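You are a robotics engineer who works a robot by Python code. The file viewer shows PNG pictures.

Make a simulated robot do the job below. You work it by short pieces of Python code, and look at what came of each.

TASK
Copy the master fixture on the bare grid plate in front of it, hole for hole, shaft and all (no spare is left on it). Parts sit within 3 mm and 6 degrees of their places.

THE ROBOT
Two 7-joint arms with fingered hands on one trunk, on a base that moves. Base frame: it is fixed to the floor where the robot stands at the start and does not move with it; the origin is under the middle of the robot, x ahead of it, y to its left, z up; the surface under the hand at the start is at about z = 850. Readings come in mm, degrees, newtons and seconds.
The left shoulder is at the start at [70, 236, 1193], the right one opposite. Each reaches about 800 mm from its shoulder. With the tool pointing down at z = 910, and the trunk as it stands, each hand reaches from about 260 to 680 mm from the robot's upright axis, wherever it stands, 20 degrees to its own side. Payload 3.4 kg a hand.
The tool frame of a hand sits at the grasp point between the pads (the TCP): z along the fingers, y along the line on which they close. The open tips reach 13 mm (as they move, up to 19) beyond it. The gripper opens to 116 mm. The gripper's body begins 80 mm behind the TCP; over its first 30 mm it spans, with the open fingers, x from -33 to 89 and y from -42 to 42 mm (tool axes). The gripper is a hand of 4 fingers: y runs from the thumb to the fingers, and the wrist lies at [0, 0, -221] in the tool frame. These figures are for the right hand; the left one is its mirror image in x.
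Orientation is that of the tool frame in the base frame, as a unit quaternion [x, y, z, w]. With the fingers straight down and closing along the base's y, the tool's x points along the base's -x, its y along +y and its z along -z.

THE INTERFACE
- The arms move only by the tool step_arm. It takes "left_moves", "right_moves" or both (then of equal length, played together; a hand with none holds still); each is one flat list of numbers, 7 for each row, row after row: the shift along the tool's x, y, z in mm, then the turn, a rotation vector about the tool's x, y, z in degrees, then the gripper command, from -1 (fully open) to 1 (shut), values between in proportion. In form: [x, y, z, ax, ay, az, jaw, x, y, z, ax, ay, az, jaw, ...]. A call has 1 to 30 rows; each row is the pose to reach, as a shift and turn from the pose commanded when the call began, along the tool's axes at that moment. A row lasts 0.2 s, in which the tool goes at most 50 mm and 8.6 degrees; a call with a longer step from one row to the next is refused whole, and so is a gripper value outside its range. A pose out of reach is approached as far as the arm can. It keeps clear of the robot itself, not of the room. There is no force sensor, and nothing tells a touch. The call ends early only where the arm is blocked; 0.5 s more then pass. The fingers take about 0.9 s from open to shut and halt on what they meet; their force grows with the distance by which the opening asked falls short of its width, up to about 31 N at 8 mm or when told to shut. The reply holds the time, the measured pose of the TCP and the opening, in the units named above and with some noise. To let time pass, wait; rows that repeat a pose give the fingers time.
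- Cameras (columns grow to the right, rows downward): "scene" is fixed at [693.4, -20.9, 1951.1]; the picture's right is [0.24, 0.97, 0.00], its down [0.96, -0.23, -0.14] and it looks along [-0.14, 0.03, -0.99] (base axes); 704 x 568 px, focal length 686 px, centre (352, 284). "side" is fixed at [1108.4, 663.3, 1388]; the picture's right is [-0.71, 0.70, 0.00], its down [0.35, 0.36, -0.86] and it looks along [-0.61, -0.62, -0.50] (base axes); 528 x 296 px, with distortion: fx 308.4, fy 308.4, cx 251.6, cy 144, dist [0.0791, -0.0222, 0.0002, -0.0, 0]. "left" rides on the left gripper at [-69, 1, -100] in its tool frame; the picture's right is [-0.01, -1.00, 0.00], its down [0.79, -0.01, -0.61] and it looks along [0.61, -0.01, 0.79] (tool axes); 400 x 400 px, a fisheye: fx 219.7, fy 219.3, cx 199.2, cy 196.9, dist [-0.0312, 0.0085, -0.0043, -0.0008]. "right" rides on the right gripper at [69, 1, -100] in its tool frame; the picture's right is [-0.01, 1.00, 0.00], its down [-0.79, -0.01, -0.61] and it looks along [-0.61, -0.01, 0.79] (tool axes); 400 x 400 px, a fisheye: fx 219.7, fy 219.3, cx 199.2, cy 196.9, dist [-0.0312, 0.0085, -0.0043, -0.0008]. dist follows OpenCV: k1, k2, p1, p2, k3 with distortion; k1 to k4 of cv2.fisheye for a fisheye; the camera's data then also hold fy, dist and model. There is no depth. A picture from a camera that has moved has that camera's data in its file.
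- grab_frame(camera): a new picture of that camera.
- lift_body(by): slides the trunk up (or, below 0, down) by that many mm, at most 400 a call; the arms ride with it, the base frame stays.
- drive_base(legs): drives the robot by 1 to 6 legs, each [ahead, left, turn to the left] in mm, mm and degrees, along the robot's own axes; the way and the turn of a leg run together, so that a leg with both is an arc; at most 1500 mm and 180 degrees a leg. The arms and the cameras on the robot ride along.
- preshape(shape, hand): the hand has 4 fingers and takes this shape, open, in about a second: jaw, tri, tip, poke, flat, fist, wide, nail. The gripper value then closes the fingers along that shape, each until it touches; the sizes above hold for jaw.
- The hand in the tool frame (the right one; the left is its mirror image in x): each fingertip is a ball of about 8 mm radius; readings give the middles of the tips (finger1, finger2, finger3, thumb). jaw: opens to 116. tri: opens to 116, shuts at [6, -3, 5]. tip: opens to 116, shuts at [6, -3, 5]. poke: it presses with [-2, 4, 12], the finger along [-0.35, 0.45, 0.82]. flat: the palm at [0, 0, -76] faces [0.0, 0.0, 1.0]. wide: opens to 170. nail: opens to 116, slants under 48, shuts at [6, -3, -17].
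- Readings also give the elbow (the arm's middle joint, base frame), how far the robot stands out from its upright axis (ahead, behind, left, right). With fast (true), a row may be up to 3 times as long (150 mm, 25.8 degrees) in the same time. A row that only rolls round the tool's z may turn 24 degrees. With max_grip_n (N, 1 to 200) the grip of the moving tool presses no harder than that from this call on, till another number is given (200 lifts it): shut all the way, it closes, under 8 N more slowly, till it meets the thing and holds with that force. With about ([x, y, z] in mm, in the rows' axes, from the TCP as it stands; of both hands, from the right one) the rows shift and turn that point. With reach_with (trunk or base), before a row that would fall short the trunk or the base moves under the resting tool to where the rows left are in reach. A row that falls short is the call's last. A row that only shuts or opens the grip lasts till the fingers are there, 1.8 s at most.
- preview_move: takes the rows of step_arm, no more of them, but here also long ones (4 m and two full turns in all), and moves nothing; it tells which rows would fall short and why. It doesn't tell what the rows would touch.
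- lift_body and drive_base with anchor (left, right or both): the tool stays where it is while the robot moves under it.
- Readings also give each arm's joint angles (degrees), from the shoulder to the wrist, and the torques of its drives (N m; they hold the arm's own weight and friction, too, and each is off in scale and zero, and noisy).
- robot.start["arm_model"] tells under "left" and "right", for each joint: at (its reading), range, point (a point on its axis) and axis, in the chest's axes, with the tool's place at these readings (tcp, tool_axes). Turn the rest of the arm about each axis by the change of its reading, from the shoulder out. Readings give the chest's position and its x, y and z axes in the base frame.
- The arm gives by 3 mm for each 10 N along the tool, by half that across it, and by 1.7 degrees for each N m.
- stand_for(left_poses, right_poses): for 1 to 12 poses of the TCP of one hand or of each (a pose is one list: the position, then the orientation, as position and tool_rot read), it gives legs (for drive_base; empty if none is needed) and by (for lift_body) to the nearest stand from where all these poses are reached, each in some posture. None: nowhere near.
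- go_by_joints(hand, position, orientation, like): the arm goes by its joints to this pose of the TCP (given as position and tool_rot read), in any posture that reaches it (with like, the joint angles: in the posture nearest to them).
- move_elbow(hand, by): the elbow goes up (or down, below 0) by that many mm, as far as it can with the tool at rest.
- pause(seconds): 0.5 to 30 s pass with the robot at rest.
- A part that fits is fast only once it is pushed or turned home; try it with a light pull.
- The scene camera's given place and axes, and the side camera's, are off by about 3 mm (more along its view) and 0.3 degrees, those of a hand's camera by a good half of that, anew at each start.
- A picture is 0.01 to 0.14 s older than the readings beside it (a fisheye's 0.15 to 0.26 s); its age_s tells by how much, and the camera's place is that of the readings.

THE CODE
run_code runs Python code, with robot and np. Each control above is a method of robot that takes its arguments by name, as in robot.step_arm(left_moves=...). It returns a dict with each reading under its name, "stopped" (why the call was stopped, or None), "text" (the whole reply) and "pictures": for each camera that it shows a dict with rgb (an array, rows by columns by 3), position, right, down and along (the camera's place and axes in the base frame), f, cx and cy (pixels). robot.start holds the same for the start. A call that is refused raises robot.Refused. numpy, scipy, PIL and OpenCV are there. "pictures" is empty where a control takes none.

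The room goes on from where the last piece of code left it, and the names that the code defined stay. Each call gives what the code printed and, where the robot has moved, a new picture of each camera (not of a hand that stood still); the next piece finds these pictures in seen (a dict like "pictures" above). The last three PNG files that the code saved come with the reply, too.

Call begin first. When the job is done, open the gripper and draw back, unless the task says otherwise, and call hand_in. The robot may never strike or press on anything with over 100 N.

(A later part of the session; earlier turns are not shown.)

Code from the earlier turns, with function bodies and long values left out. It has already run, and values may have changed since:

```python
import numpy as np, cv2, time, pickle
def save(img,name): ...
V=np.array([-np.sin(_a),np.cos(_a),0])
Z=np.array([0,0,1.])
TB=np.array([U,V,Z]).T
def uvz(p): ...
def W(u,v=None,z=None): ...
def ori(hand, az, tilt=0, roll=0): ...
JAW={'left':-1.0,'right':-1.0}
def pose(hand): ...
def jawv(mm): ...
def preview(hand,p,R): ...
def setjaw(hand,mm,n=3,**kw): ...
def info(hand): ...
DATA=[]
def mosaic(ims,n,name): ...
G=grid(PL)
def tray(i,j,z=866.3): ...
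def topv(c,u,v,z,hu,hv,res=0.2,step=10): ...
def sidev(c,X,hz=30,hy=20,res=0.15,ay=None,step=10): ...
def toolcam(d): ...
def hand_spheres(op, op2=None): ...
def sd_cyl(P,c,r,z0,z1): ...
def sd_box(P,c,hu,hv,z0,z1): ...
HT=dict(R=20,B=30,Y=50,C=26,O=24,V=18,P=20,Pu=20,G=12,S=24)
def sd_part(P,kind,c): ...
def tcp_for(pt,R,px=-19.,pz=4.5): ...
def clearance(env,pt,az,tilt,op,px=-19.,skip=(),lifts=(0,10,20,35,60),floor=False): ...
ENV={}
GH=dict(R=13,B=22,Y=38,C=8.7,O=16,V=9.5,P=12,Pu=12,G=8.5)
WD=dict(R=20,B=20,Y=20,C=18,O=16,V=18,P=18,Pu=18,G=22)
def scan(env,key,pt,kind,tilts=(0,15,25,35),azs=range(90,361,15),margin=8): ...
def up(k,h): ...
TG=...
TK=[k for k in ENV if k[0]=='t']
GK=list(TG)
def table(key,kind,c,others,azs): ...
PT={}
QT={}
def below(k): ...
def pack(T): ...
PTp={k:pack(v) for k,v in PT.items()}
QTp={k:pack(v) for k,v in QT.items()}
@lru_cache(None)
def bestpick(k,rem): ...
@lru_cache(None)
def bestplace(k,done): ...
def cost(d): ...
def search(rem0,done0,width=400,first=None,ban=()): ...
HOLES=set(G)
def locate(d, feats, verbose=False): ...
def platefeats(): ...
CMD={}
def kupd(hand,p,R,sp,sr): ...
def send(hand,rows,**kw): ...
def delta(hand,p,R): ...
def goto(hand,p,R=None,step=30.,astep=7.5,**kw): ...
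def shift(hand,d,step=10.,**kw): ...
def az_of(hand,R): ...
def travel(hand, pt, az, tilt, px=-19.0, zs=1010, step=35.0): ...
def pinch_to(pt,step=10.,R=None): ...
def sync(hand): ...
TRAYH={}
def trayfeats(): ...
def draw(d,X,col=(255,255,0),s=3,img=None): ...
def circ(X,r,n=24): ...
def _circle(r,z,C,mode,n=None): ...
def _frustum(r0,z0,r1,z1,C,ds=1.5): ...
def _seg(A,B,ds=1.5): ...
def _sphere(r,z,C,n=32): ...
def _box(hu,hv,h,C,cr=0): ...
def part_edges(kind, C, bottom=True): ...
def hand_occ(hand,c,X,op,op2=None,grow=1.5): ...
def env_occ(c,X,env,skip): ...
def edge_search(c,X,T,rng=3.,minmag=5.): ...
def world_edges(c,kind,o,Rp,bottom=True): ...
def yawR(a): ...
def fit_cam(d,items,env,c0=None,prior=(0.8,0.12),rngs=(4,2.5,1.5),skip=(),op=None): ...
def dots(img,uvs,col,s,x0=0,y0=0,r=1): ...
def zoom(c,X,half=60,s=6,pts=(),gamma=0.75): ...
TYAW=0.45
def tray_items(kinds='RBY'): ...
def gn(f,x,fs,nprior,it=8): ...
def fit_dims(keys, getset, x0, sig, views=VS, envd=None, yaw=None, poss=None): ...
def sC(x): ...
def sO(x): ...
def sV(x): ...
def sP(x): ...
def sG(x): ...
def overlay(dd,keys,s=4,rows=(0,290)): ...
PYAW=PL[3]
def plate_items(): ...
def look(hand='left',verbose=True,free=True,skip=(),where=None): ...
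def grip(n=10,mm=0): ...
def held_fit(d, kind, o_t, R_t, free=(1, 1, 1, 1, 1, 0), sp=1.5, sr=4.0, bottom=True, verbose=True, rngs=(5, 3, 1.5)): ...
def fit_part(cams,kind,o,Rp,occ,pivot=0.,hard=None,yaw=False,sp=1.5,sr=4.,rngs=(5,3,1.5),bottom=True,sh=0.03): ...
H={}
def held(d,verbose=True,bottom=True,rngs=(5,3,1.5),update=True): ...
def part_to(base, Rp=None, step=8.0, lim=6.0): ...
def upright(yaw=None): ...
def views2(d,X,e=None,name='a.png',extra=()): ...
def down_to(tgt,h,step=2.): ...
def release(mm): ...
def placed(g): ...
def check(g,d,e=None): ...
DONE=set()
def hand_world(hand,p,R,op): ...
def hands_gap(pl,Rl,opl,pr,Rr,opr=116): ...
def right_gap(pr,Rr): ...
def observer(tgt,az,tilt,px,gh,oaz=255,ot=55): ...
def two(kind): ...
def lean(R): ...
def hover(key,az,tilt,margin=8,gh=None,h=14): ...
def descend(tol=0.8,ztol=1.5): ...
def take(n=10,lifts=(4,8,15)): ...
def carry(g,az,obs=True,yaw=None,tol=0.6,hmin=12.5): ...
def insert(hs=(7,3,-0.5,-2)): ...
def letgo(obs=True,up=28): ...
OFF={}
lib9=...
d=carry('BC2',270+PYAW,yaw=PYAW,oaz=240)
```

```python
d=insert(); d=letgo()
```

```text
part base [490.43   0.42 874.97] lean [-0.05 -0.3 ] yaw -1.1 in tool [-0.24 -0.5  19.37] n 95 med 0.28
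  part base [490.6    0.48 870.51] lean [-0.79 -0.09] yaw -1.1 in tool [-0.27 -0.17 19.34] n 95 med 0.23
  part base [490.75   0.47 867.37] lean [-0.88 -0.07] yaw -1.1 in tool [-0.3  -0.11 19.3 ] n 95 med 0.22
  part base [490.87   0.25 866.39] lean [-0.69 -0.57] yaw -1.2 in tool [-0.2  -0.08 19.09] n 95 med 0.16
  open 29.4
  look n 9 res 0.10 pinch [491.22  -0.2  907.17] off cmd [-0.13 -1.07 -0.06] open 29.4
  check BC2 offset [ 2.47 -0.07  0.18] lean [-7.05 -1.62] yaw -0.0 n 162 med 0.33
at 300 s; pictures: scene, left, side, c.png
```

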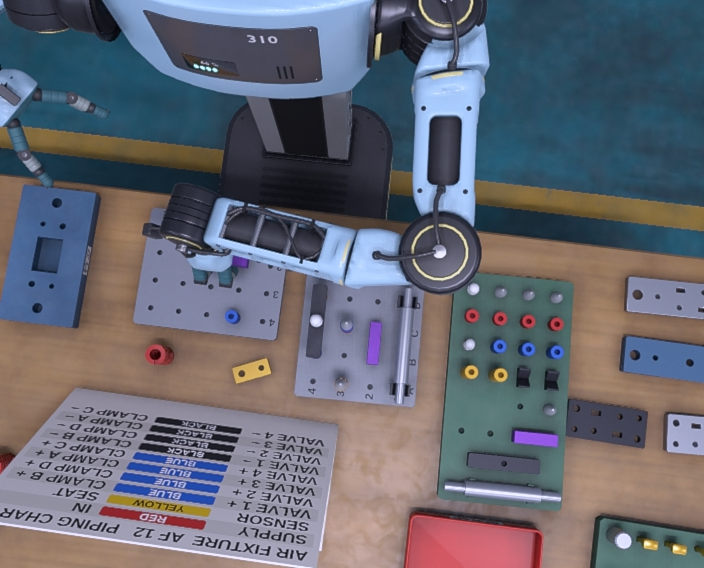

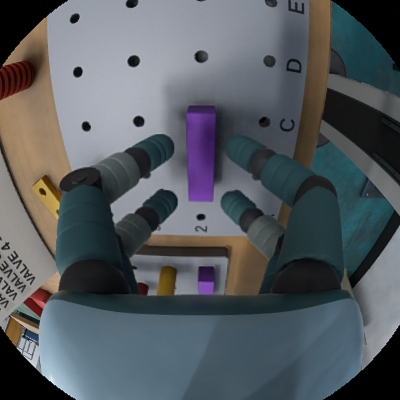

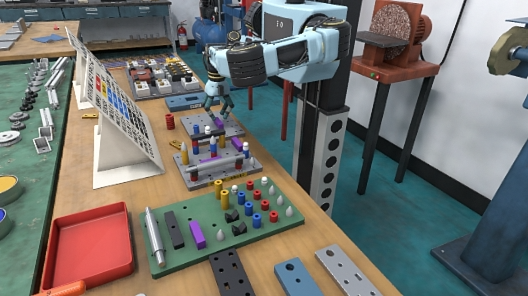

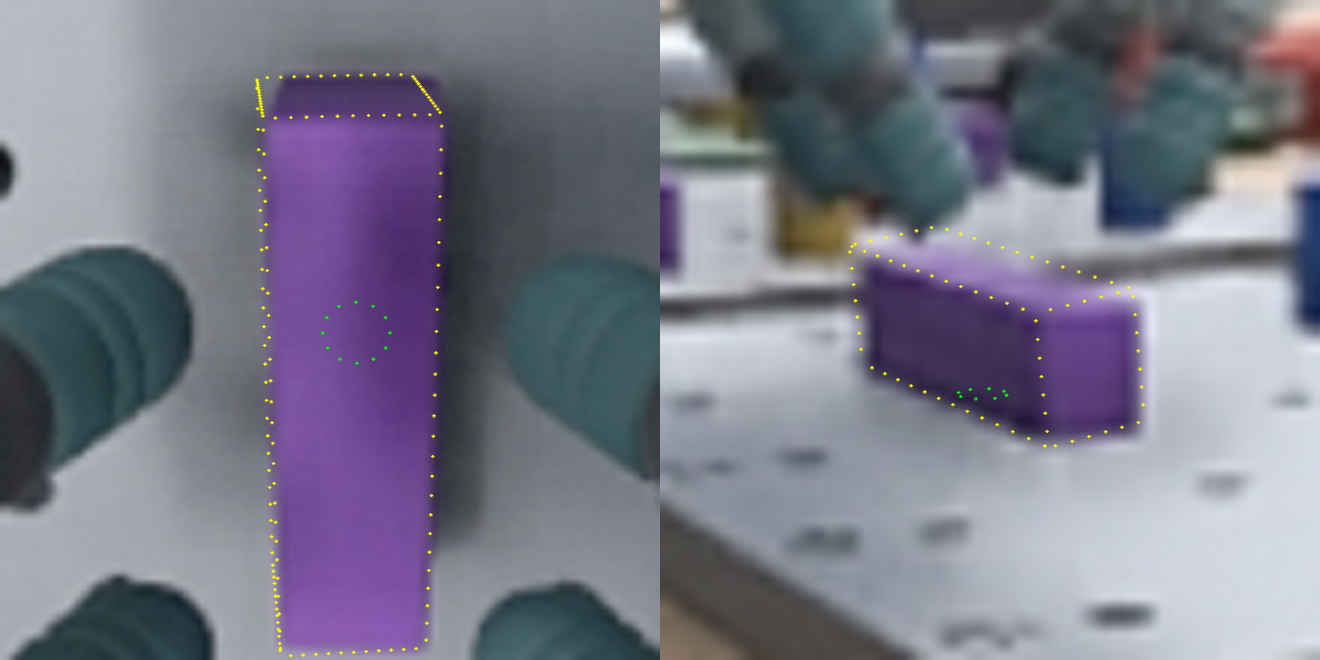

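```python
def check(g,d,e=None):
    kind,c,_=TG[g]; k2='P' if kind=='Pu' else kind; Rp=yawR(PYAW+(-90 if kind=='Pu' else 0))
    occ=[lambda X:hand_occ('left',d['cp'],X,d['r']['left_opening'])|env_occ(d['cp'],X,ENV,('p'+g,))]
    o1,R1,inf=fit_part([d['cp']],k2,W(c),Rp,occ,yaw=kind not in 'RBYCO',hard=Z,sh=0.05,rngs=(3,2,1.5),sr=2)
    print('  check',g,'offset',uvz(o1)-c,'lean',np.degrees(uvz(R1[:,2])[:2]),'yaw %.1f'%inf['x'][5],'n',inf['n'],'med %.2f'%inf['med']); d['part']=(o1,R1,inf); return o1,R1
check('BC2',d)
for p,az,t in [((430,-270,1000),245,45),((500,-270,1000),255,45),((550,-250,965),260,48)]:
    pv=preview('right',W(p),ori('right',az,t))['text']; print(pv.split('\n')[0])
    if 'every' in pv: goto('right',W(p),ori('right',az,t)); info('right')
def observer(tgt,az,tilt,px,gh,oaz=None):
    R=ori('left',az,tilt); g=min(hands_gap(tcp_for(W(tgt+[0,0,gh+l]),R,px),R,40,*pose('right')) for l in (0,30,60,100,140))
    print('  gap between hands %.0f'%g); return g>25
def retable():
    for k in TK:
        if k in ENV:
            kind,c=ENV[k]; azs=[270] if kind in('V','P','G','S') else range(115,406,5)
            PT[k]=table(k,kind,c,{q:ENV0[q] for q in TK},azs); PTp[k]=pack(PT[k])
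    for k in GK:
        kind,c,_=TG[k]; azs=[270,90] if kind in('V','P','G','S') else [180] if kind=='Pu' else range(90,241,10)
        QT[k]=table(k,kind,c,{q:TG[q][:2] for q in GK},azs)
        for v in QT[k].values():
            for q in below(k):
                if np.hypot(*(TG[q][1]-c)[:2])<5: v[0][GK.index(q)]=99
        QTp[k]=pack(QT[k])
    bestpick.cache_clear(); bestplace.cache_clear()
ENV0={k:ENV.get(k,('B',np.array([0,0,0.]))) for k in TK}
retable()
def plan(**kw):
    b=search([k for k in TK if k in ENV],DONE,800,**kw); print(b[0])
    for k,g,t,p,q in b[3]: print(k,g,'tilt',t,'pick %.1f az %d'%p,'place %.1f az %d'%q)
plan(ban=(40,))
```

```text
check BC2 offset [-0.5  -0.06  0.01] lean [ 0.83 -0.96] yaw 0.0 n 87 med 0.22
every row is in reach
right uvz [ 428.45 -269.62 1002.7 ] open 115.9 joints [-42.6, 29.0, 60.1, 140.2, 103.3, -98.2, -147.6] elbow [  93. -347. 1025.]
every row is in reach
right uvz [ 500.24 -269.78  999.  ] open 115.9 joints [-30.6, 49.8, 43.4, 124.9, 105.6, -93.0, -150.1] elbow [ 169. -417. 1056.]
every row is in reach
right uvz [ 548.58 -249.1   964.7 ] open 115.9 joints [-18.3, 58.4, 21.8, 113.2, 107.1, -84.1, -158.5] elbow [ 218. -434. 1066.]
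Traceback (most recent call last):
  File "code39", line 32, in <module>
    plan(ban=(40,))
    ~~~~^^^^^^^^^^^
  File "code39", line 30, in plan
    b=search([k for k in TK if k in ENV],DONE,800,**kw); print(b[0])
  File "code23", line 4, in search
    base={k:(min(v[0] for v in bestpick(k,frozenset({k,'tG'})).values()) if ENV[k][0] in 'PS' else 99) for k in TK}
                                                                            ~~~^^^
KeyError: 'tB4'
at 305 s; pictures: scene, right, side
```

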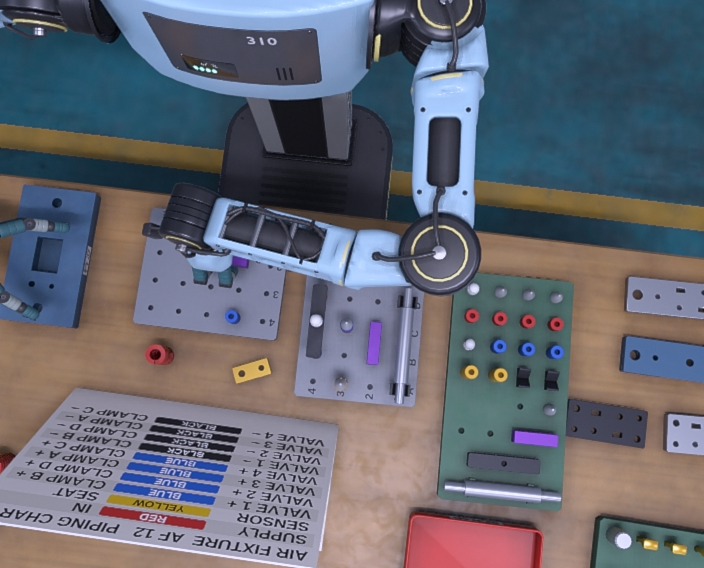

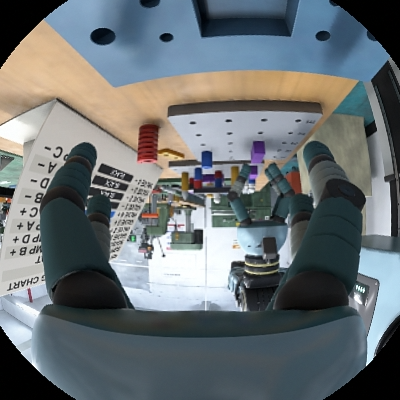

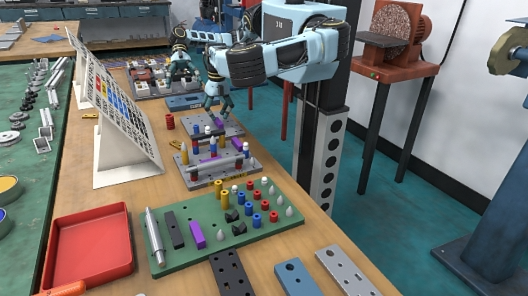

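```python
travel('left',[520,0,1000],180,10,px=-19.)
def feas(pt,az,tilt,px=-19.,az0=None):
    c=CMD['left']; az0,t0,px0=c['ang']; p0=uvz(c['p']+c['R']@[px0,0,4.5]); p1=np.array([pt[0],pt[1],max(1010,pt[2]+50)]); rows=[]
    for s in np.arange(1,17)/16:
        R=ori('left',az0+(az-az0)*s,t0+(tilt-t0)*s); rows.append(list(np.r_[delta('left',tcp_for(W(p0+(p1-p0)*s),R,px0+(px-px0)*s),R)])+[JAW['left']])
    for s in (0.5,1): rows.append(list(np.r_[delta('left',tcp_for(W(p1+(pt-p1)*s),R,px),R)])+[JAW['left']])
    try: return 'every row' in robot.preview_move(left_moves=[float(x) for r in rows for x in r])['text']
    except robot.Refused as ex: return False
t0=time.time()
AZS=[60,90,120,150,180,210,240,270,300]
print('        ',AZS)
FE={}
for g,pt in [('A1',up('A1',13)),('D1',up('D1',13)),('E1',up('E1',9)),('E2',up('E2',30)),('C3',up('C3',30)),('D4',up('D4',40))]:
    for t in (0,20,30):
        FE[g,t]=[feas(pt,az,t) for az in AZS]; print(g,t,[int(x) for x in FE[g,t]])
print(time.time()-t0)
```

```text
[60, 90, 120, 150, 180, 210, 240, 270, 300]
A1 0 [1, 1, 1, 1, 1, 1, 1, 1, 1]
A1 20 [1, 1, 1, 1, 1, 1, 1, 1, 1]
A1 30 [1, 1, 0, 0, 1, 1, 1, 1, 1]
D1 0 [1, 1, 1, 1, 1, 1, 1, 1, 1]
D1 20 [1, 1, 1, 1, 1, 1, 1, 1, 1]
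D1 30 [1, 1, 1, 1, 1, 1, 0, 0, 1]
E1 0 [1, 1, 1, 1, 1, 1, 1, 1, 1]
E1 20 [1, 1, 1, 1, 1, 1, 0, 0, 0]
E1 30 [1, 1, 1, 1, 1, 0, 0, 0, 0]
E2 0 [1, 1, 1, 1, 1, 1, 1, 1, 1]
E2 20 [1, 1, 1, 1, 1, 1, 0, 0, 0]
E2 30 [1, 1, 1, 1, 1, 0, 0, 0, 0]
C3 0 [1, 1, 1, 1, 1, 1, 1, 1, 1]
C3 20 [1, 1, 1, 1, 1, 1, 1, 1, 1]
C3 30 [1, 1, 1, 1, 1, 1, 1, 1, 1]
D4 0 [1, 1, 1, 1, 1, 1, 1, 1, 1]
D4 20 [1, 1, 1, 1, 1, 1, 1, 1, 1]
D4 30 [1, 1, 1, 1, 1, 1, 1, 0, 0]
59.41108536720276
at 311 s; pictures: scene, left, side
```

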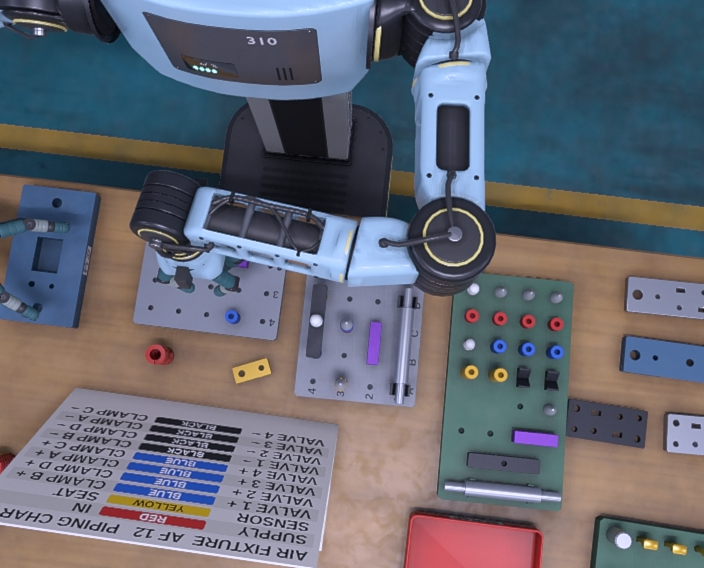

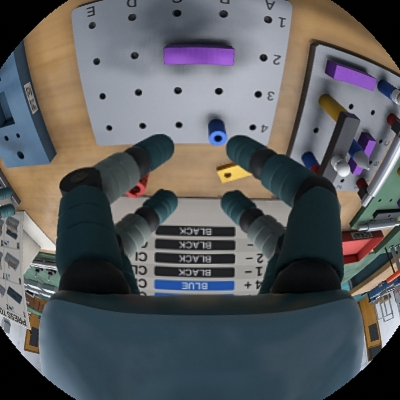

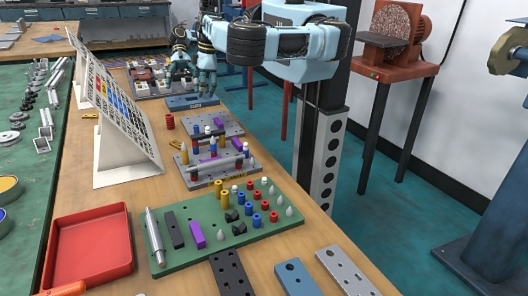

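```python
def search(rem0,done0,width=400,first=None,ban=()):
    beam=[(0,frozenset(rem0),frozenset(done0),[],0)]
    base={k:(min(v[0] for v in bestpick(k,frozenset({k,'tG'})).values()) if ENV[k][0] in 'PS' else 99) for k in rem0}
    for step in range(len(GK)-len(done0)):
        nx={}
        for cs,rem,done,hist,_ in beam:
            for g in GK:
                if g in done or any(q not in done for q in TG[g][2]): continue
                if first and step<len(first) and g!=first[step]: continue
                bq=bestplace(g,done); d2=done|{g}
                h=sum(cost(max(v[0] for v in bestplace(q,d2).values())) for q in GK if q not in d2)
                for k in rem:
                    if ENV[k][0]!=TG[g][0][0]: continue
                    bp=bestpick(k,rem)
                    c,t=min((cost(bp[t][0])-cost(base[k])+cost(bq[t][0])+0.002*abs(t-20)*(len(bp)>1),t) for t in bp if t not in ban)
                    c+=0.00004*(TG[g][1][2]-866)*(len(GK)-len(d2))
                    key=(rem-{k},d2)
                    if key not in nx or nx[key][0]>cs+c: nx[key]=(cs+c,key[0],key[1],hist+[(k,g,t,bp[t],bq[t])],h)
        beam=sorted(nx.values(),key=lambda x:x[0]+x[4])[:width]
    return beam[0]
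plan(ban=(40,))
def plate_items():
    it=[(k,'P' if v[0]=='Pu' else v[0],W(v[1]),yawR(PYAW-90*(v[0]=='Pu'))) for k,v in ENV.items() if k[0]=='p' and v[0] in ('R','B','Y','P','Pu')]
    return it+[(k,'h',G[k],TB) for k in HOLES]
```

```text
1.0108017520047299
tC3 E1c tilt 10 pick 11.4 az 320 place 65.3 az 90
tB3 E2b tilt 20 pick 8.1 az 225 place 34.3 az 180
tP1 E34 tilt 0 pick 3.2 az 270 place 34.3 az 180
tR3 C3r tilt 20 pick 18.9 az 280 place 13.6 az 150
tY0 A3y tilt 0 pick 20.1 az 120 place 9.3 az 90
tY1 D4y tilt 20 pick 20.0 az 215 place 22.0 az 240
tB2 C3b tilt 20 pick 8.1 az 225 place 18.2 az 210
tC2 A3c tilt 0 pick 12.9 az 320 place 17.1 az 90
tR2 D1r tilt 20 pick 18.9 az 280 place 9.1 az 220
tO0 E2o tilt 20 pick 11.7 az 400 place 32.1 az 180
tR0 B4r tilt 10 pick 10.7 az 405 place 16.8 az 120
tR1 A1r tilt 30 pick 14.3 az 360 place 7.1 az 230
tC4 C3c tilt 20 pick 18.5 az 190 place 22.9 az 130
tV3 D1v tilt 20 pick 27.6 az 270 place 18.2 az 270
tV2 A1v tilt 0 pick 24.8 az 270 place 5.9 az 90
tS shaft tilt 0 pick -2.4 az 270 place 13.7 az 270
tG bridge tilt 0 pick 99.0 az 270 place 8.2 az 270
tO2 C4o tilt 20 pick 17.2 az 115 place 26.1 az 150
at 311 s; pictures: none, as the robot has not moved
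```

```python
GH.update(C=9.3)
def options(key=None,g=None,tilts=(0,10,20,30)):
    if key:
        kind,c=ENV[key]
        for t in tilts:
            r=[(round(clearance(ENV,c+[0,0,GH[kind]],a,t,WD[kind]+8,skip=(key,),lifts=(0,12,30))[0],1),a) for a in range(115,406,5)]
            print(key,'tilt',t,[(float(a),b) for a,b in sorted(r,reverse=True)[:5]])
    if g:
        kind,c,_=TG[g]; sk=tuple('p'+q for q in below(g) if np.hypot(*(TG[q][1]-c)[:2])<5)
        for t in tilts:
            print(g,'tilt',t,{a:int(clearance(ENV,c+[0,0,GH[kind]],a,t,WD[kind]+9,skip=sk,lifts=(0,12,30))[0]) for a in range(60,301,20)})
options('tC3','E1c',(10,20))
d=hover('tC3',320,18); d=descend()
save(zoom(d['cp'],W(H['gp']),60,7,[(world_edges(d['cp'],'C',*d['part'][:2])[0],(255,255,0))]),'a.png'); info('left')
```

```text
tC3 tilt 10 [(11.5, 320), (9.8, 315), (9.4, 325), (7.7, 385), (7.2, 330)]
tC3 tilt 20 [(9.2, 320), (8.0, 385), (6.8, 315), (6.7, 380), (6.5, 325)]
E1c tilt 10 {60: 63, 80: 66, 100: 58, 120: 44, 140: 36, 160: 38, 180: 34, 200: 32, 220: 36, 240: 43, 260: 38, 280: 33, 300: 32}
E1c tilt 20 {60: 48, 80: 52, 100: 51, 120: 38, 140: 33, 160: 39, 180: 38, 200: 37, 220: 38, 240: 45, 260: 40, 280: 37, 300: 37}
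hover tC3 clearance (np.float64(9.706734546621401), 'tC2') gp [494.2  525.82 875.6 ]
  look n 206 res 0.22 pinch [493.28 525.46 938.7 ] off cmd [-0.58  0.22  0.32] open 26.1
  look n 259 res 0.18 pinch [494.76 525.52 912.21] off cmd [ 0.59 -0.28 -0.08] open 26.1
  look n 289 res 0.20 pinch [494.64 525.66 903.43] off cmd [ 0.4  -0.26  0.19] open 26.1
  look n 312 res 0.24 pinch [494.98 525.89 877.84] off cmd [ 0.75  0.07 -0.79] open 26.1
  look n 329 res 0.21 pinch [495.79 525.04 875.84] off cmd [ 1.54 -0.77  0.17] open 25.3
  look n 298 res 0.20 pinch [493.59 525.02 875.58] off cmd [-0.67 -0.79 -0.1 ] open 25.6
  look n 288 res 0.19 pinch [493.25 525.88 875.31] off cmd [-1.03 -0.01 -0.31] open 26.7
  look n 318 res 0.20 pinch [495.44 526.29 875.65] off cmd [1.14 0.37 0.03] open 26.6
  look n 295 res 0.20 pinch [493.96 525.8  875.37] off cmd [-0.2   0.02 -0.23] open 26.4
  part base [494.1  526.08 866.54] lean [ 1.01 -1.18]  in tool [-21.66   0.27  12.92] n 51 med 0.08
left uvz [481.99 535.87 886.3 ] open 26.4 joints [75.7, 92.0, -94.4, 108.9, 77.3, -89.1, 68.5] elbow [ 248.  552. 1195.]
at 336 s; pictures: scene, left, side, a.png
```

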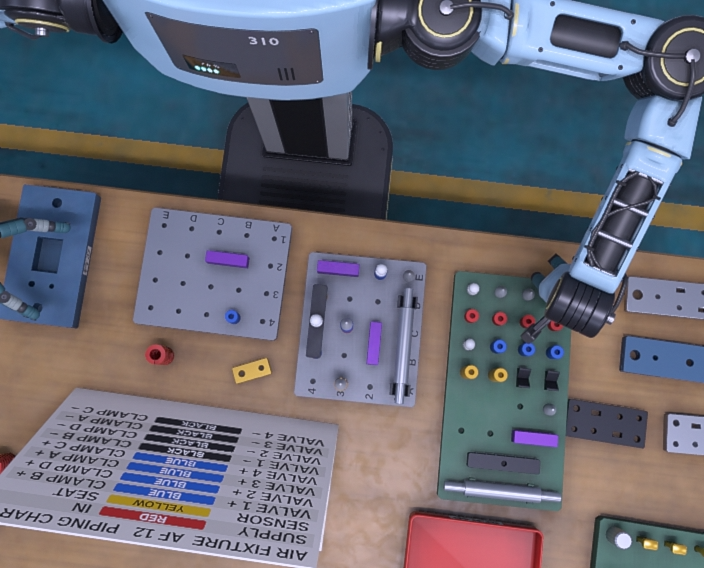

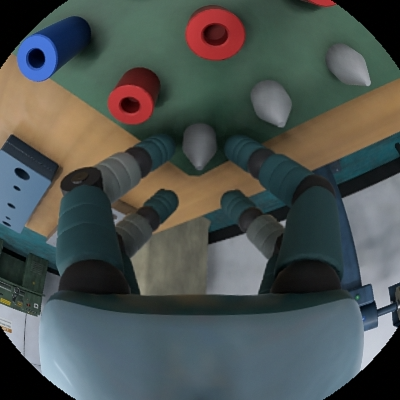

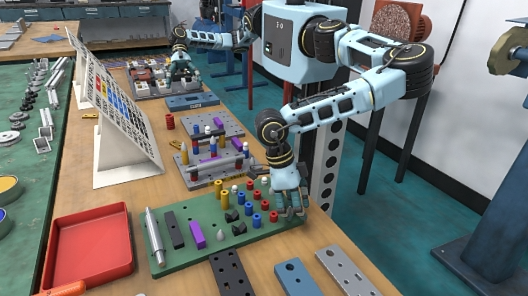

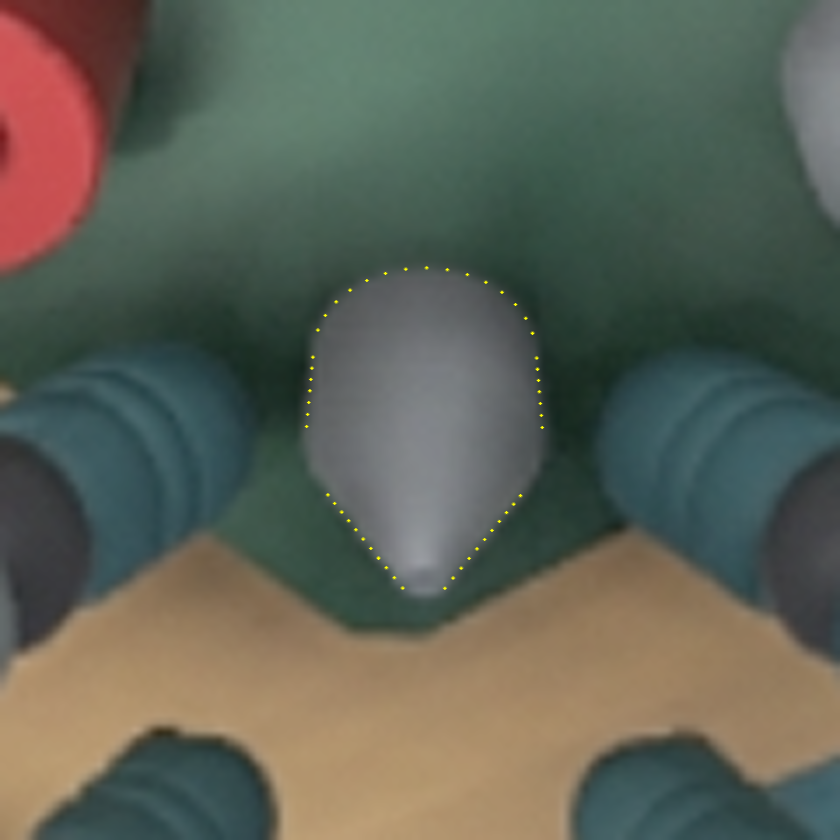

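```python
print(d['r']['left_fingertips']); d=take(10); print(d['r']['left_fingertips'])
```

```text
[[-18.7, 20.8, 3.9], [19.2, 20.8, 5.0], [19.0, -21.4, 4.8], [-18.5, -21.2, 3.8]]
  grip open 10.1 [[-18.7, 15.5, 4.1], [18.9, 6.4, 4.3], [18.5, -6.1, 3.7], [-18.1, -12.2, 4.9]]
  look n 261 res 0.23 pinch [494.05 525.82 875.22] off cmd [-0.05  0.04 -0.32] open 10.1
  part base [494.81 526.81 866.75] lean [ 1.65 -0.21]  in tool [-21.56   1.22  12.58] n 38 med 0.10
  look n 251 res 0.21 pinch [493.85 525.98 886.95] off cmd [-0.23  0.18 -0.54] open 10.2
  part base [494.79 527.24 878.34] lean [ 1.1  -1.23]  in tool [-21.59   1.53  12.72] n 39 med 0.17
  look n 250 res 0.22 pinch [494.08 526.   902.01] off cmd [ 0.    0.2  -0.48] open 10.2
  part base [494.96 527.31 893.34] lean [ 1.53 -1.5 ]  in tool [-21.53   1.54  12.8 ] n 39 med 0.11
[[-18.7, 17.1, 3.9], [18.9, 6.4, 4.3], [18.5, -6.1, 3.7], [-18.5, -12.6, 3.8]]
at 342 s; pictures: scene, left, side, a.png
```

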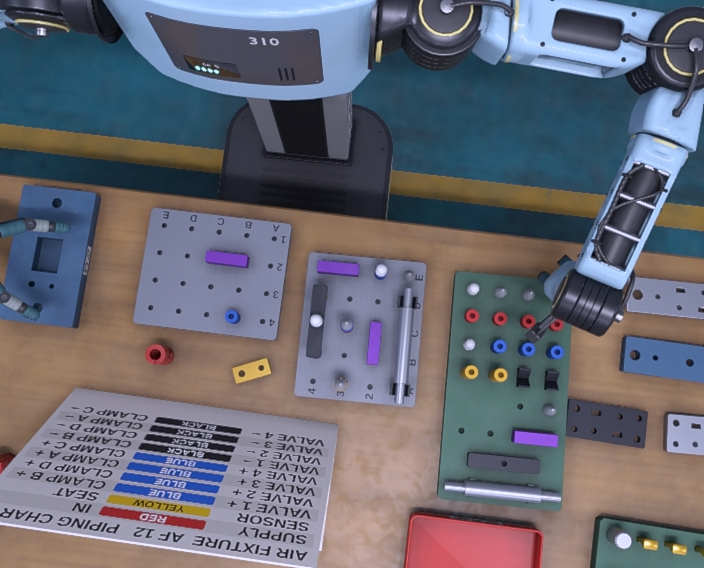

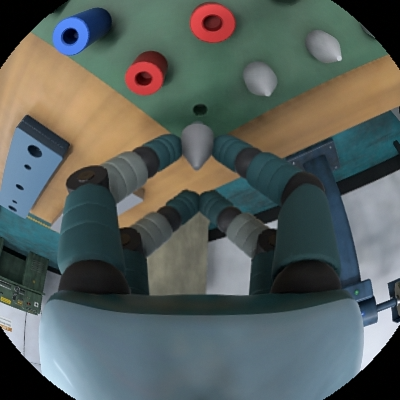

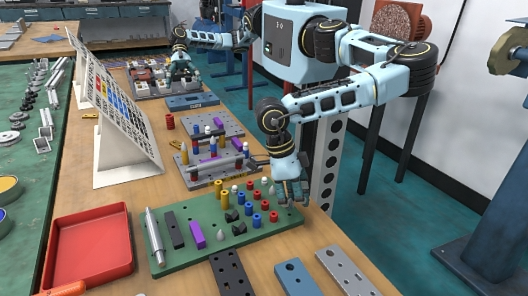

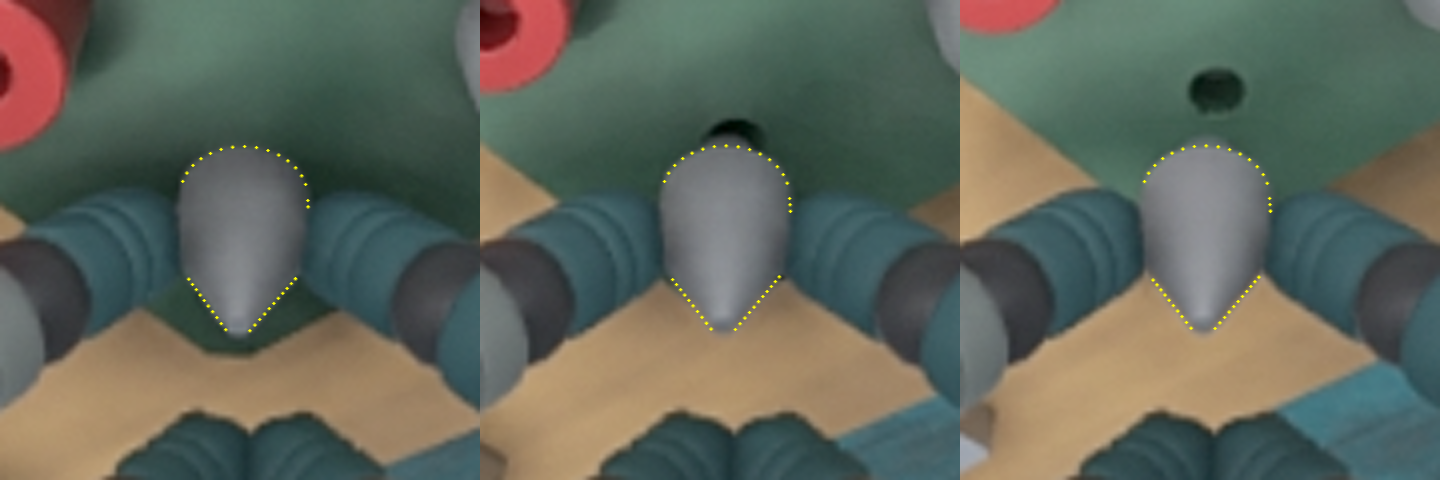

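```python
d=carry('E1c',100); info('left')
```

```text
carry E1c clearance (np.float64(52.74728462129471), 'pBC2') tgt [ 444.63 -111.48  866.  ]
  gap between hands 65
Traceback (most recent call last):
  File "code44", line 2, in <module>
    d=carry('E1c',100); info('left')
RuntimeError: left hand would fall short: row 11, 12, 13, 14, 15, 16, 17, 18, 19, 20, 21, 22 (row 11: joint 4 at its end (1 is at the shoulder); short by 5.0 mm and 2.0 degrees; another posture of the arm reaches the last pose; with reach_with the robot looks for a place from which the rows are in reach)
left fingertips at the last pose, as now bent (base frame): [[465.0, -73.0, 1012.0], [502.0, -78.0, 1023.0], [507.0, -67.0, 1023.0], [478.0, -46.0, 1012.0]]
at 344 s; pictures: scene, left, side
```

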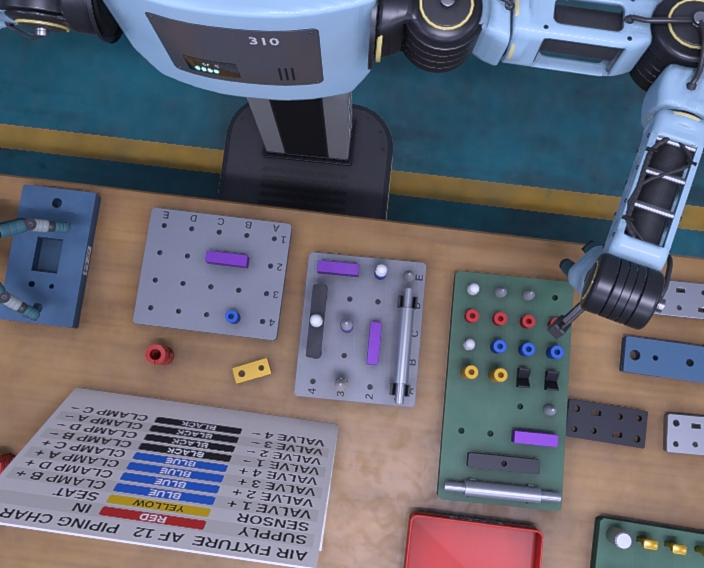

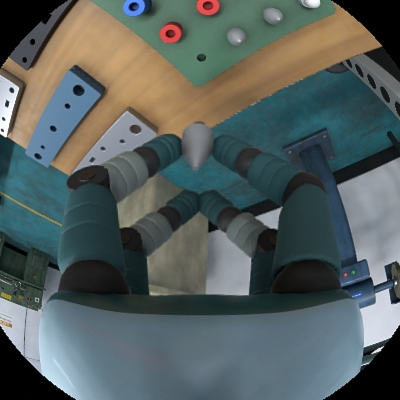

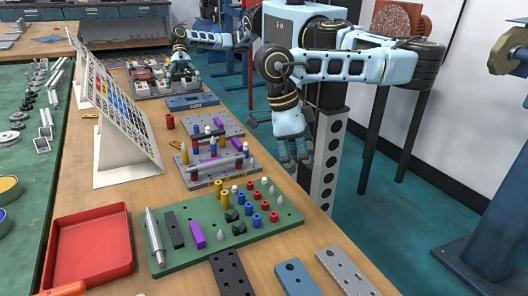

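```python
def travel(hand,pt,az,tilt,px=-19.,zs=1010,step=35.):
    c=CMD[hand]; az0,t0,px0=c['ang']; p0=uvz(c['p']+c['R']@[px0,0,4.5]); pt=np.array(pt,float)
    z=max(zs,pt[2])
    if p0[2]<z-1: goto(hand,c['p']+[0,0,z-p0[2]],step=20); p0[2]=z
    p1=np.array([pt[0],pt[1],z]); cross=(p0[1]-270)*(p1[1]-270)<0
    bul=max(0,595-(p0[0]+p1[0])/2) if cross else 0
    n=int(np.ceil(max((np.linalg.norm(p1-p0)+bul)/step,np.hypot(az-az0,tilt-t0)/7.0,1)))
    w=np.ones(n+2); w[0]=w[-1]=0.35; w[1]=w[-2]=0.7; ss=np.cumsum(w)/w.sum(); Ps=[]
    for s in ss:
        R=ori(hand,az0+(az-az0)*s,t0+(tilt-t0)*s); pp=p0+(p1-p0)*s+[bul*np.sin(np.pi*s),0,0]
        Ps.append((tcp_for(W(pp),R,px0+(px-px0)*s),R,(az0+(az-az0)*s,t0+(tilt-t0)*s,px0+(px-px0)*s)))
    for i in range(0,len(Ps),22):
        P_=Ps[i:i+22]; rows=[list(np.r_[delta(hand,p,R)])+[JAW[hand]] for p,R,_ in P_]
        if np.linalg.norm(rows[0][3:6])>8.4 or np.linalg.norm(rows[0][:3])>49: rows=[list(np.array(rows[0][:6])/2)+[JAW[hand]]]+rows
        pv=robot.preview_move(**{hand+'_moves':[float(x) for r in rows for x in r]})['text']
        if 'every row' not in pv: raise RuntimeError(pv)
        r=send(hand,rows); CMD[hand]['ang']=P_[-1][2]
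        if r['bad']: raise RuntimeError('move not completed')
    CMD[hand]['ang']=(az,tilt,px)
    R=ori(hand,az,tilt); goto(hand,tcp_for(W(pt),R,px),R,step=20)
d=carry('E1c',100); info('left')
```

```text
carry E1c clearance (np.float64(52.74728462129471), 'pBC2') tgt [ 444.63 -111.48  866.  ]
  gap between hands 65
  look n 9 res 0.05 pinch [ 444.08 -110.98  914.67] off cmd [-1.02 -0.44  0.27] open 9.7
  part base [ 442.78 -111.45  905.71] lean [-0.86  2.25]  in tool [-21.58   1.35  13.09] n 39 med 0.12
  look n 9 res 0.07 pinch [ 444.57 -110.7   897.09] off cmd [-1.59  0.66  0.15] open 9.7
  part base [ 443.19 -110.87  888.19] lean [-0.35  0.3 ]  in tool [-21.51   1.34  13.04] n 38 med 0.16
  look n 7 res 0.05 pinch [ 444.51 -112.82  888.21] off cmd [-1.59 -1.52  0.8 ] open 9.7
  part base [ 443.2  -112.95  879.31] lean [-0.58  0.13]  in tool [-21.52   1.27  13.04] n 38 med 0.13
  look n 7 res 0.05 pinch [ 446.16 -111.18  887.41] off cmd [0.17 0.15 0.  ] open 9.7
  part base [ 444.85 -111.32  878.53] lean [-0.53  0.19]  in tool [-21.5    1.28  13.03] n 38 med 0.13
  tip error [0.3  0.13 3.53]
left uvz [ 448.53 -128.01  898.5 ] open 9.7 joints [78.8, -3.9, -98.9, 101.5, 69.9, -70.2, -61.7] elbow [ 499.  229. 1145.]
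at 361 s; pictures: scene, left, side, b.png
```

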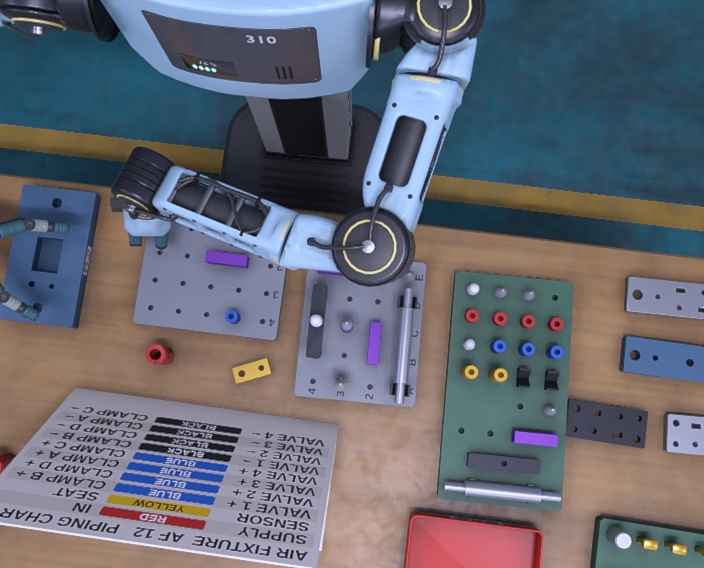

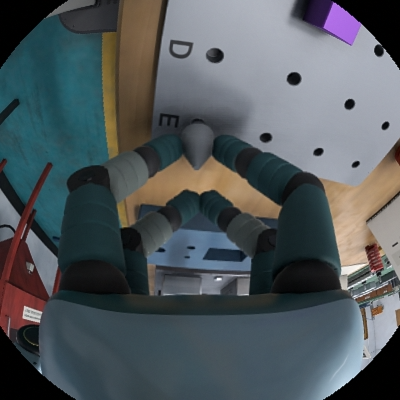

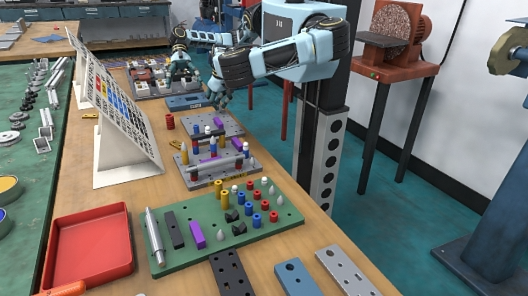

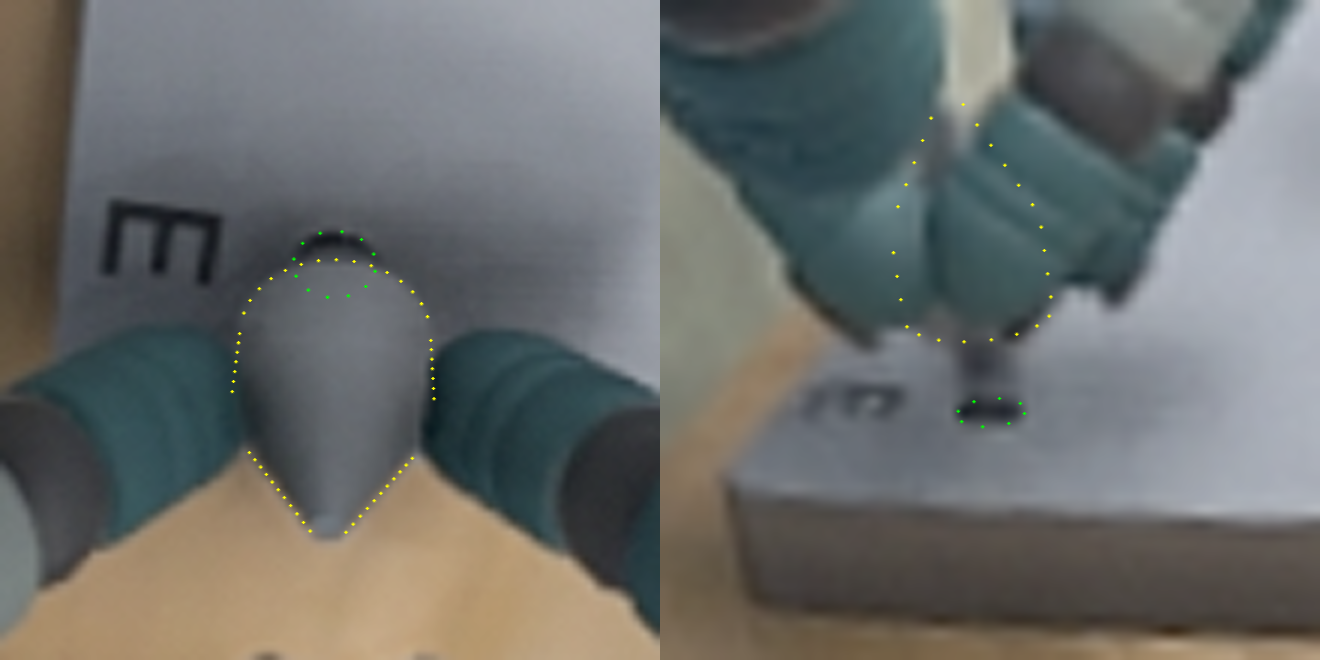

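```python
d=insert((7,3,0)); d=letgo()
```

```text
part base [ 444.58 -111.76  872.88] lean [-0.79  1.03]  in tool [-21.35   1.22  13.  ] n 38 med 0.15
  part base [ 444.08 -111.69  869.41] lean [-0.88  0.52]  in tool [-21.42   1.22  13.02] n 38 med 0.21
  part base [ 444.15 -111.38  866.97] lean [-0.56  0.01]  in tool [-21.48   1.2   12.96] n 24 med 0.24
  open 26.2
  look n 8 res 0.06 pinch [ 446.06 -111.01  902.09] off cmd [ 0.1   0.31 -0.81] open 26.9
  check E1c offset [ 0.16 -0.44  0.  ] lean [-0.31  0.7 ] yaw -0.0 n 48 med 0.18
at 370 s; pictures: scene, left, side, c.png
```

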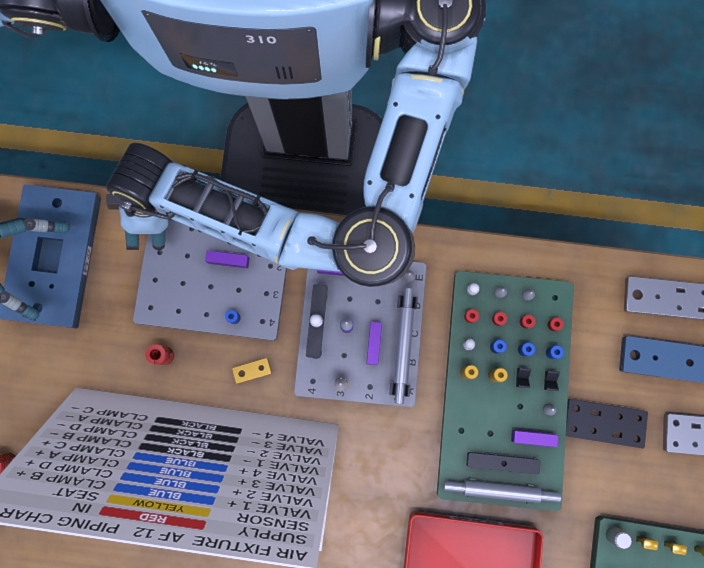

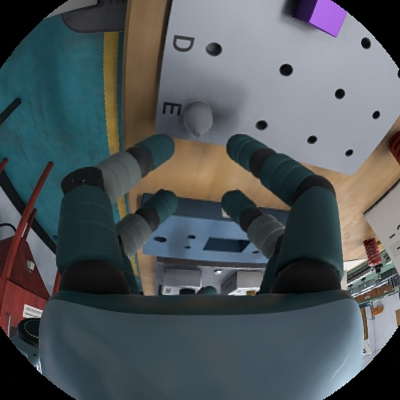

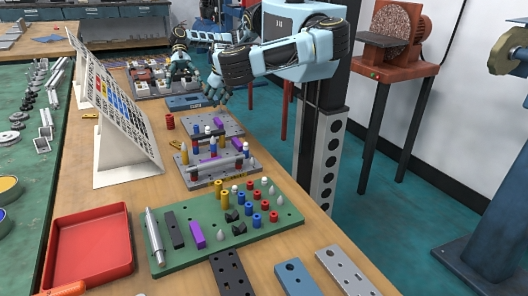

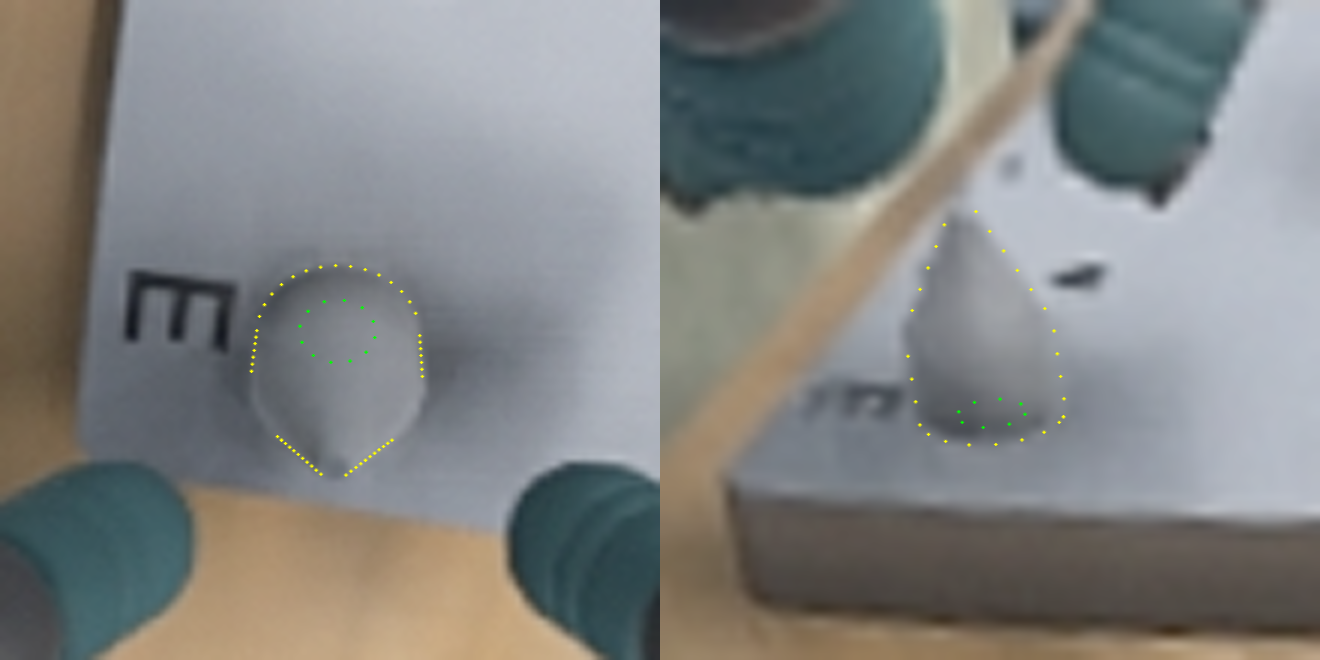

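```python
for v in (-22,22): TRAYH['hP0%d'%v]=W(717.22-0.008*v,417.49+v*22.5/22,866.3)
d=hover('tP1',270+TYAW,0,margin=7); d=descend(tol=1.0); d=take(12)
for v in (-22.5,22.5): TRAYH['hP1%d'%v]=W(H['gp'][0]-0.008*v,H['gp'][1]+v,866.3)
d=carry('E34',180+PYAW,yaw=PYAW-90); info('left')
```

```text
hover tP1 clearance (np.float64(3.0838463929540954), 'tG') gp [716.47 505.59 881.3 ]
  look n 989 res 0.18 pinch [715.56 505.87 933.69] off cmd [-1.07  0.26 -0.25] open 25.0
  look n 811 res 0.21 pinch [716.61 505.66 908.75] off cmd [0.12 0.07 0.45] open 25.0
  look n 759 res 0.20 pinch [715.93 504.59 898.86] off cmd [-0.55 -1.   -0.44] open 25.0
  look n 650 res 0.25 pinch [716.48 505.79 885.54] off cmd [0.04 0.21 1.24] open 25.0
  look n 618 res 0.22 pinch [717.25 505.61 881.96] off cmd [0.78 0.03 0.66] open 25.0
  part base [716.55 505.86 865.93] lean [-0.12 -1.  ] yaw 0.3 in tool [ 0.28 -0.7  20.52] n 113 med 0.13
  grip open 14.1 [[-19.1, 15.1, 5.1], [19.4, 15.3, 4.1], [19.4, -14.0, 4.2], [-19.9, -14.0, 4.1]]
  look n 513 res 0.25 pinch [717.12 505.59 881.74] off cmd [0.45 0.   0.28] open 14.1
  part base [717.11 505.66 866.83] lean [ 1.33 -0.29] yaw 0.3 in tool [ 0.09 -0.   19.41] n 94 med 0.14
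  look n 598 res 0.23 pinch [716.65 505.7  892.46] off cmd [-0.01  0.11 -1.01] open 14.1
  part base [716.47 505.75 877.6 ] lean [ 2.19 -0.26] yaw 0.4 in tool [ 0.08 -0.19 19.35] n 93 med 0.16
  look n 717 res 0.19 pinch [717.46 504.9  907.54] off cmd [ 0.79 -0.7  -0.93] open 14.0
  part base [717.04 504.95 892.73] lean [ 2.68 -0.22] yaw 0.6 in tool [ 0.08 -0.43 19.31] n 93 med 0.19
carry E34 clearance (np.float64(48.35737614589825), 'spring') tgt [ 557.12 -113.15  866.  ]
  gap between hands 55
  look n 10 res 0.07 pinch [ 555.12 -110.43  919.05] off cmd [-1.32  0.85 -0.83] open 14.7
  part base [ 555.42 -110.53  904.05] lean [-1.2  -0.26] yaw -91.5 in tool [ 0.28  0.12 19.5 ] n 85 med 0.21
  look n 8 res 0.07 pinch [ 557.96 -113.67  901.44] off cmd [ 0.84 -0.7  -1.57] open 14.7
  part base [ 557.8  -113.56  886.66] lean [ 0.59 -0.81] yaw -91.1 in tool [ 0.12 -0.14 19.28] n 88 med 0.22
  look n 7 res 0.09 pinch [ 557.74 -114.36  891.79] off cmd [ 0.46 -1.12 -1.49] open 14.7
  part base [ 557.59 -114.51  877.03] lean [0.54 0.14] yaw -91.5 in tool [ 0.13  0.12 19.26] n 83 med 0.23
  look n 7 res 0.08 pinch [ 557.77 -113.47  892.83] off cmd [ 0.65 -0.43 -0.43] open 14.7
  part base [ 557.55 -113.81  878.34] lean [0.8  0.57] yaw -90.9 in tool [-0.06  0.34 18.99] n 89 med 0.26
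  look n 7 res 0.10 pinch [ 557.67 -113.11  893.38] off cmd [ 0.36 -0.29  0.39] open 14.6
  part base [ 557.46 -112.97  878.89] lean [ 0.76 -0.74] yaw -90.9 in tool [-0.05 -0.14 18.99] n 90 med 0.22
  tip error [0.23 0.29 3.9 ]
left uvz [ 558.97 -114.21  899.1 ] open 14.6 joints [76.4, -14.1, -92.6, 66.4, 78.1, -85.5, -8.7] elbow [ 484.  185. 1149.]
at 411 s; pictures: scene, left, side, a.png, b.png
```

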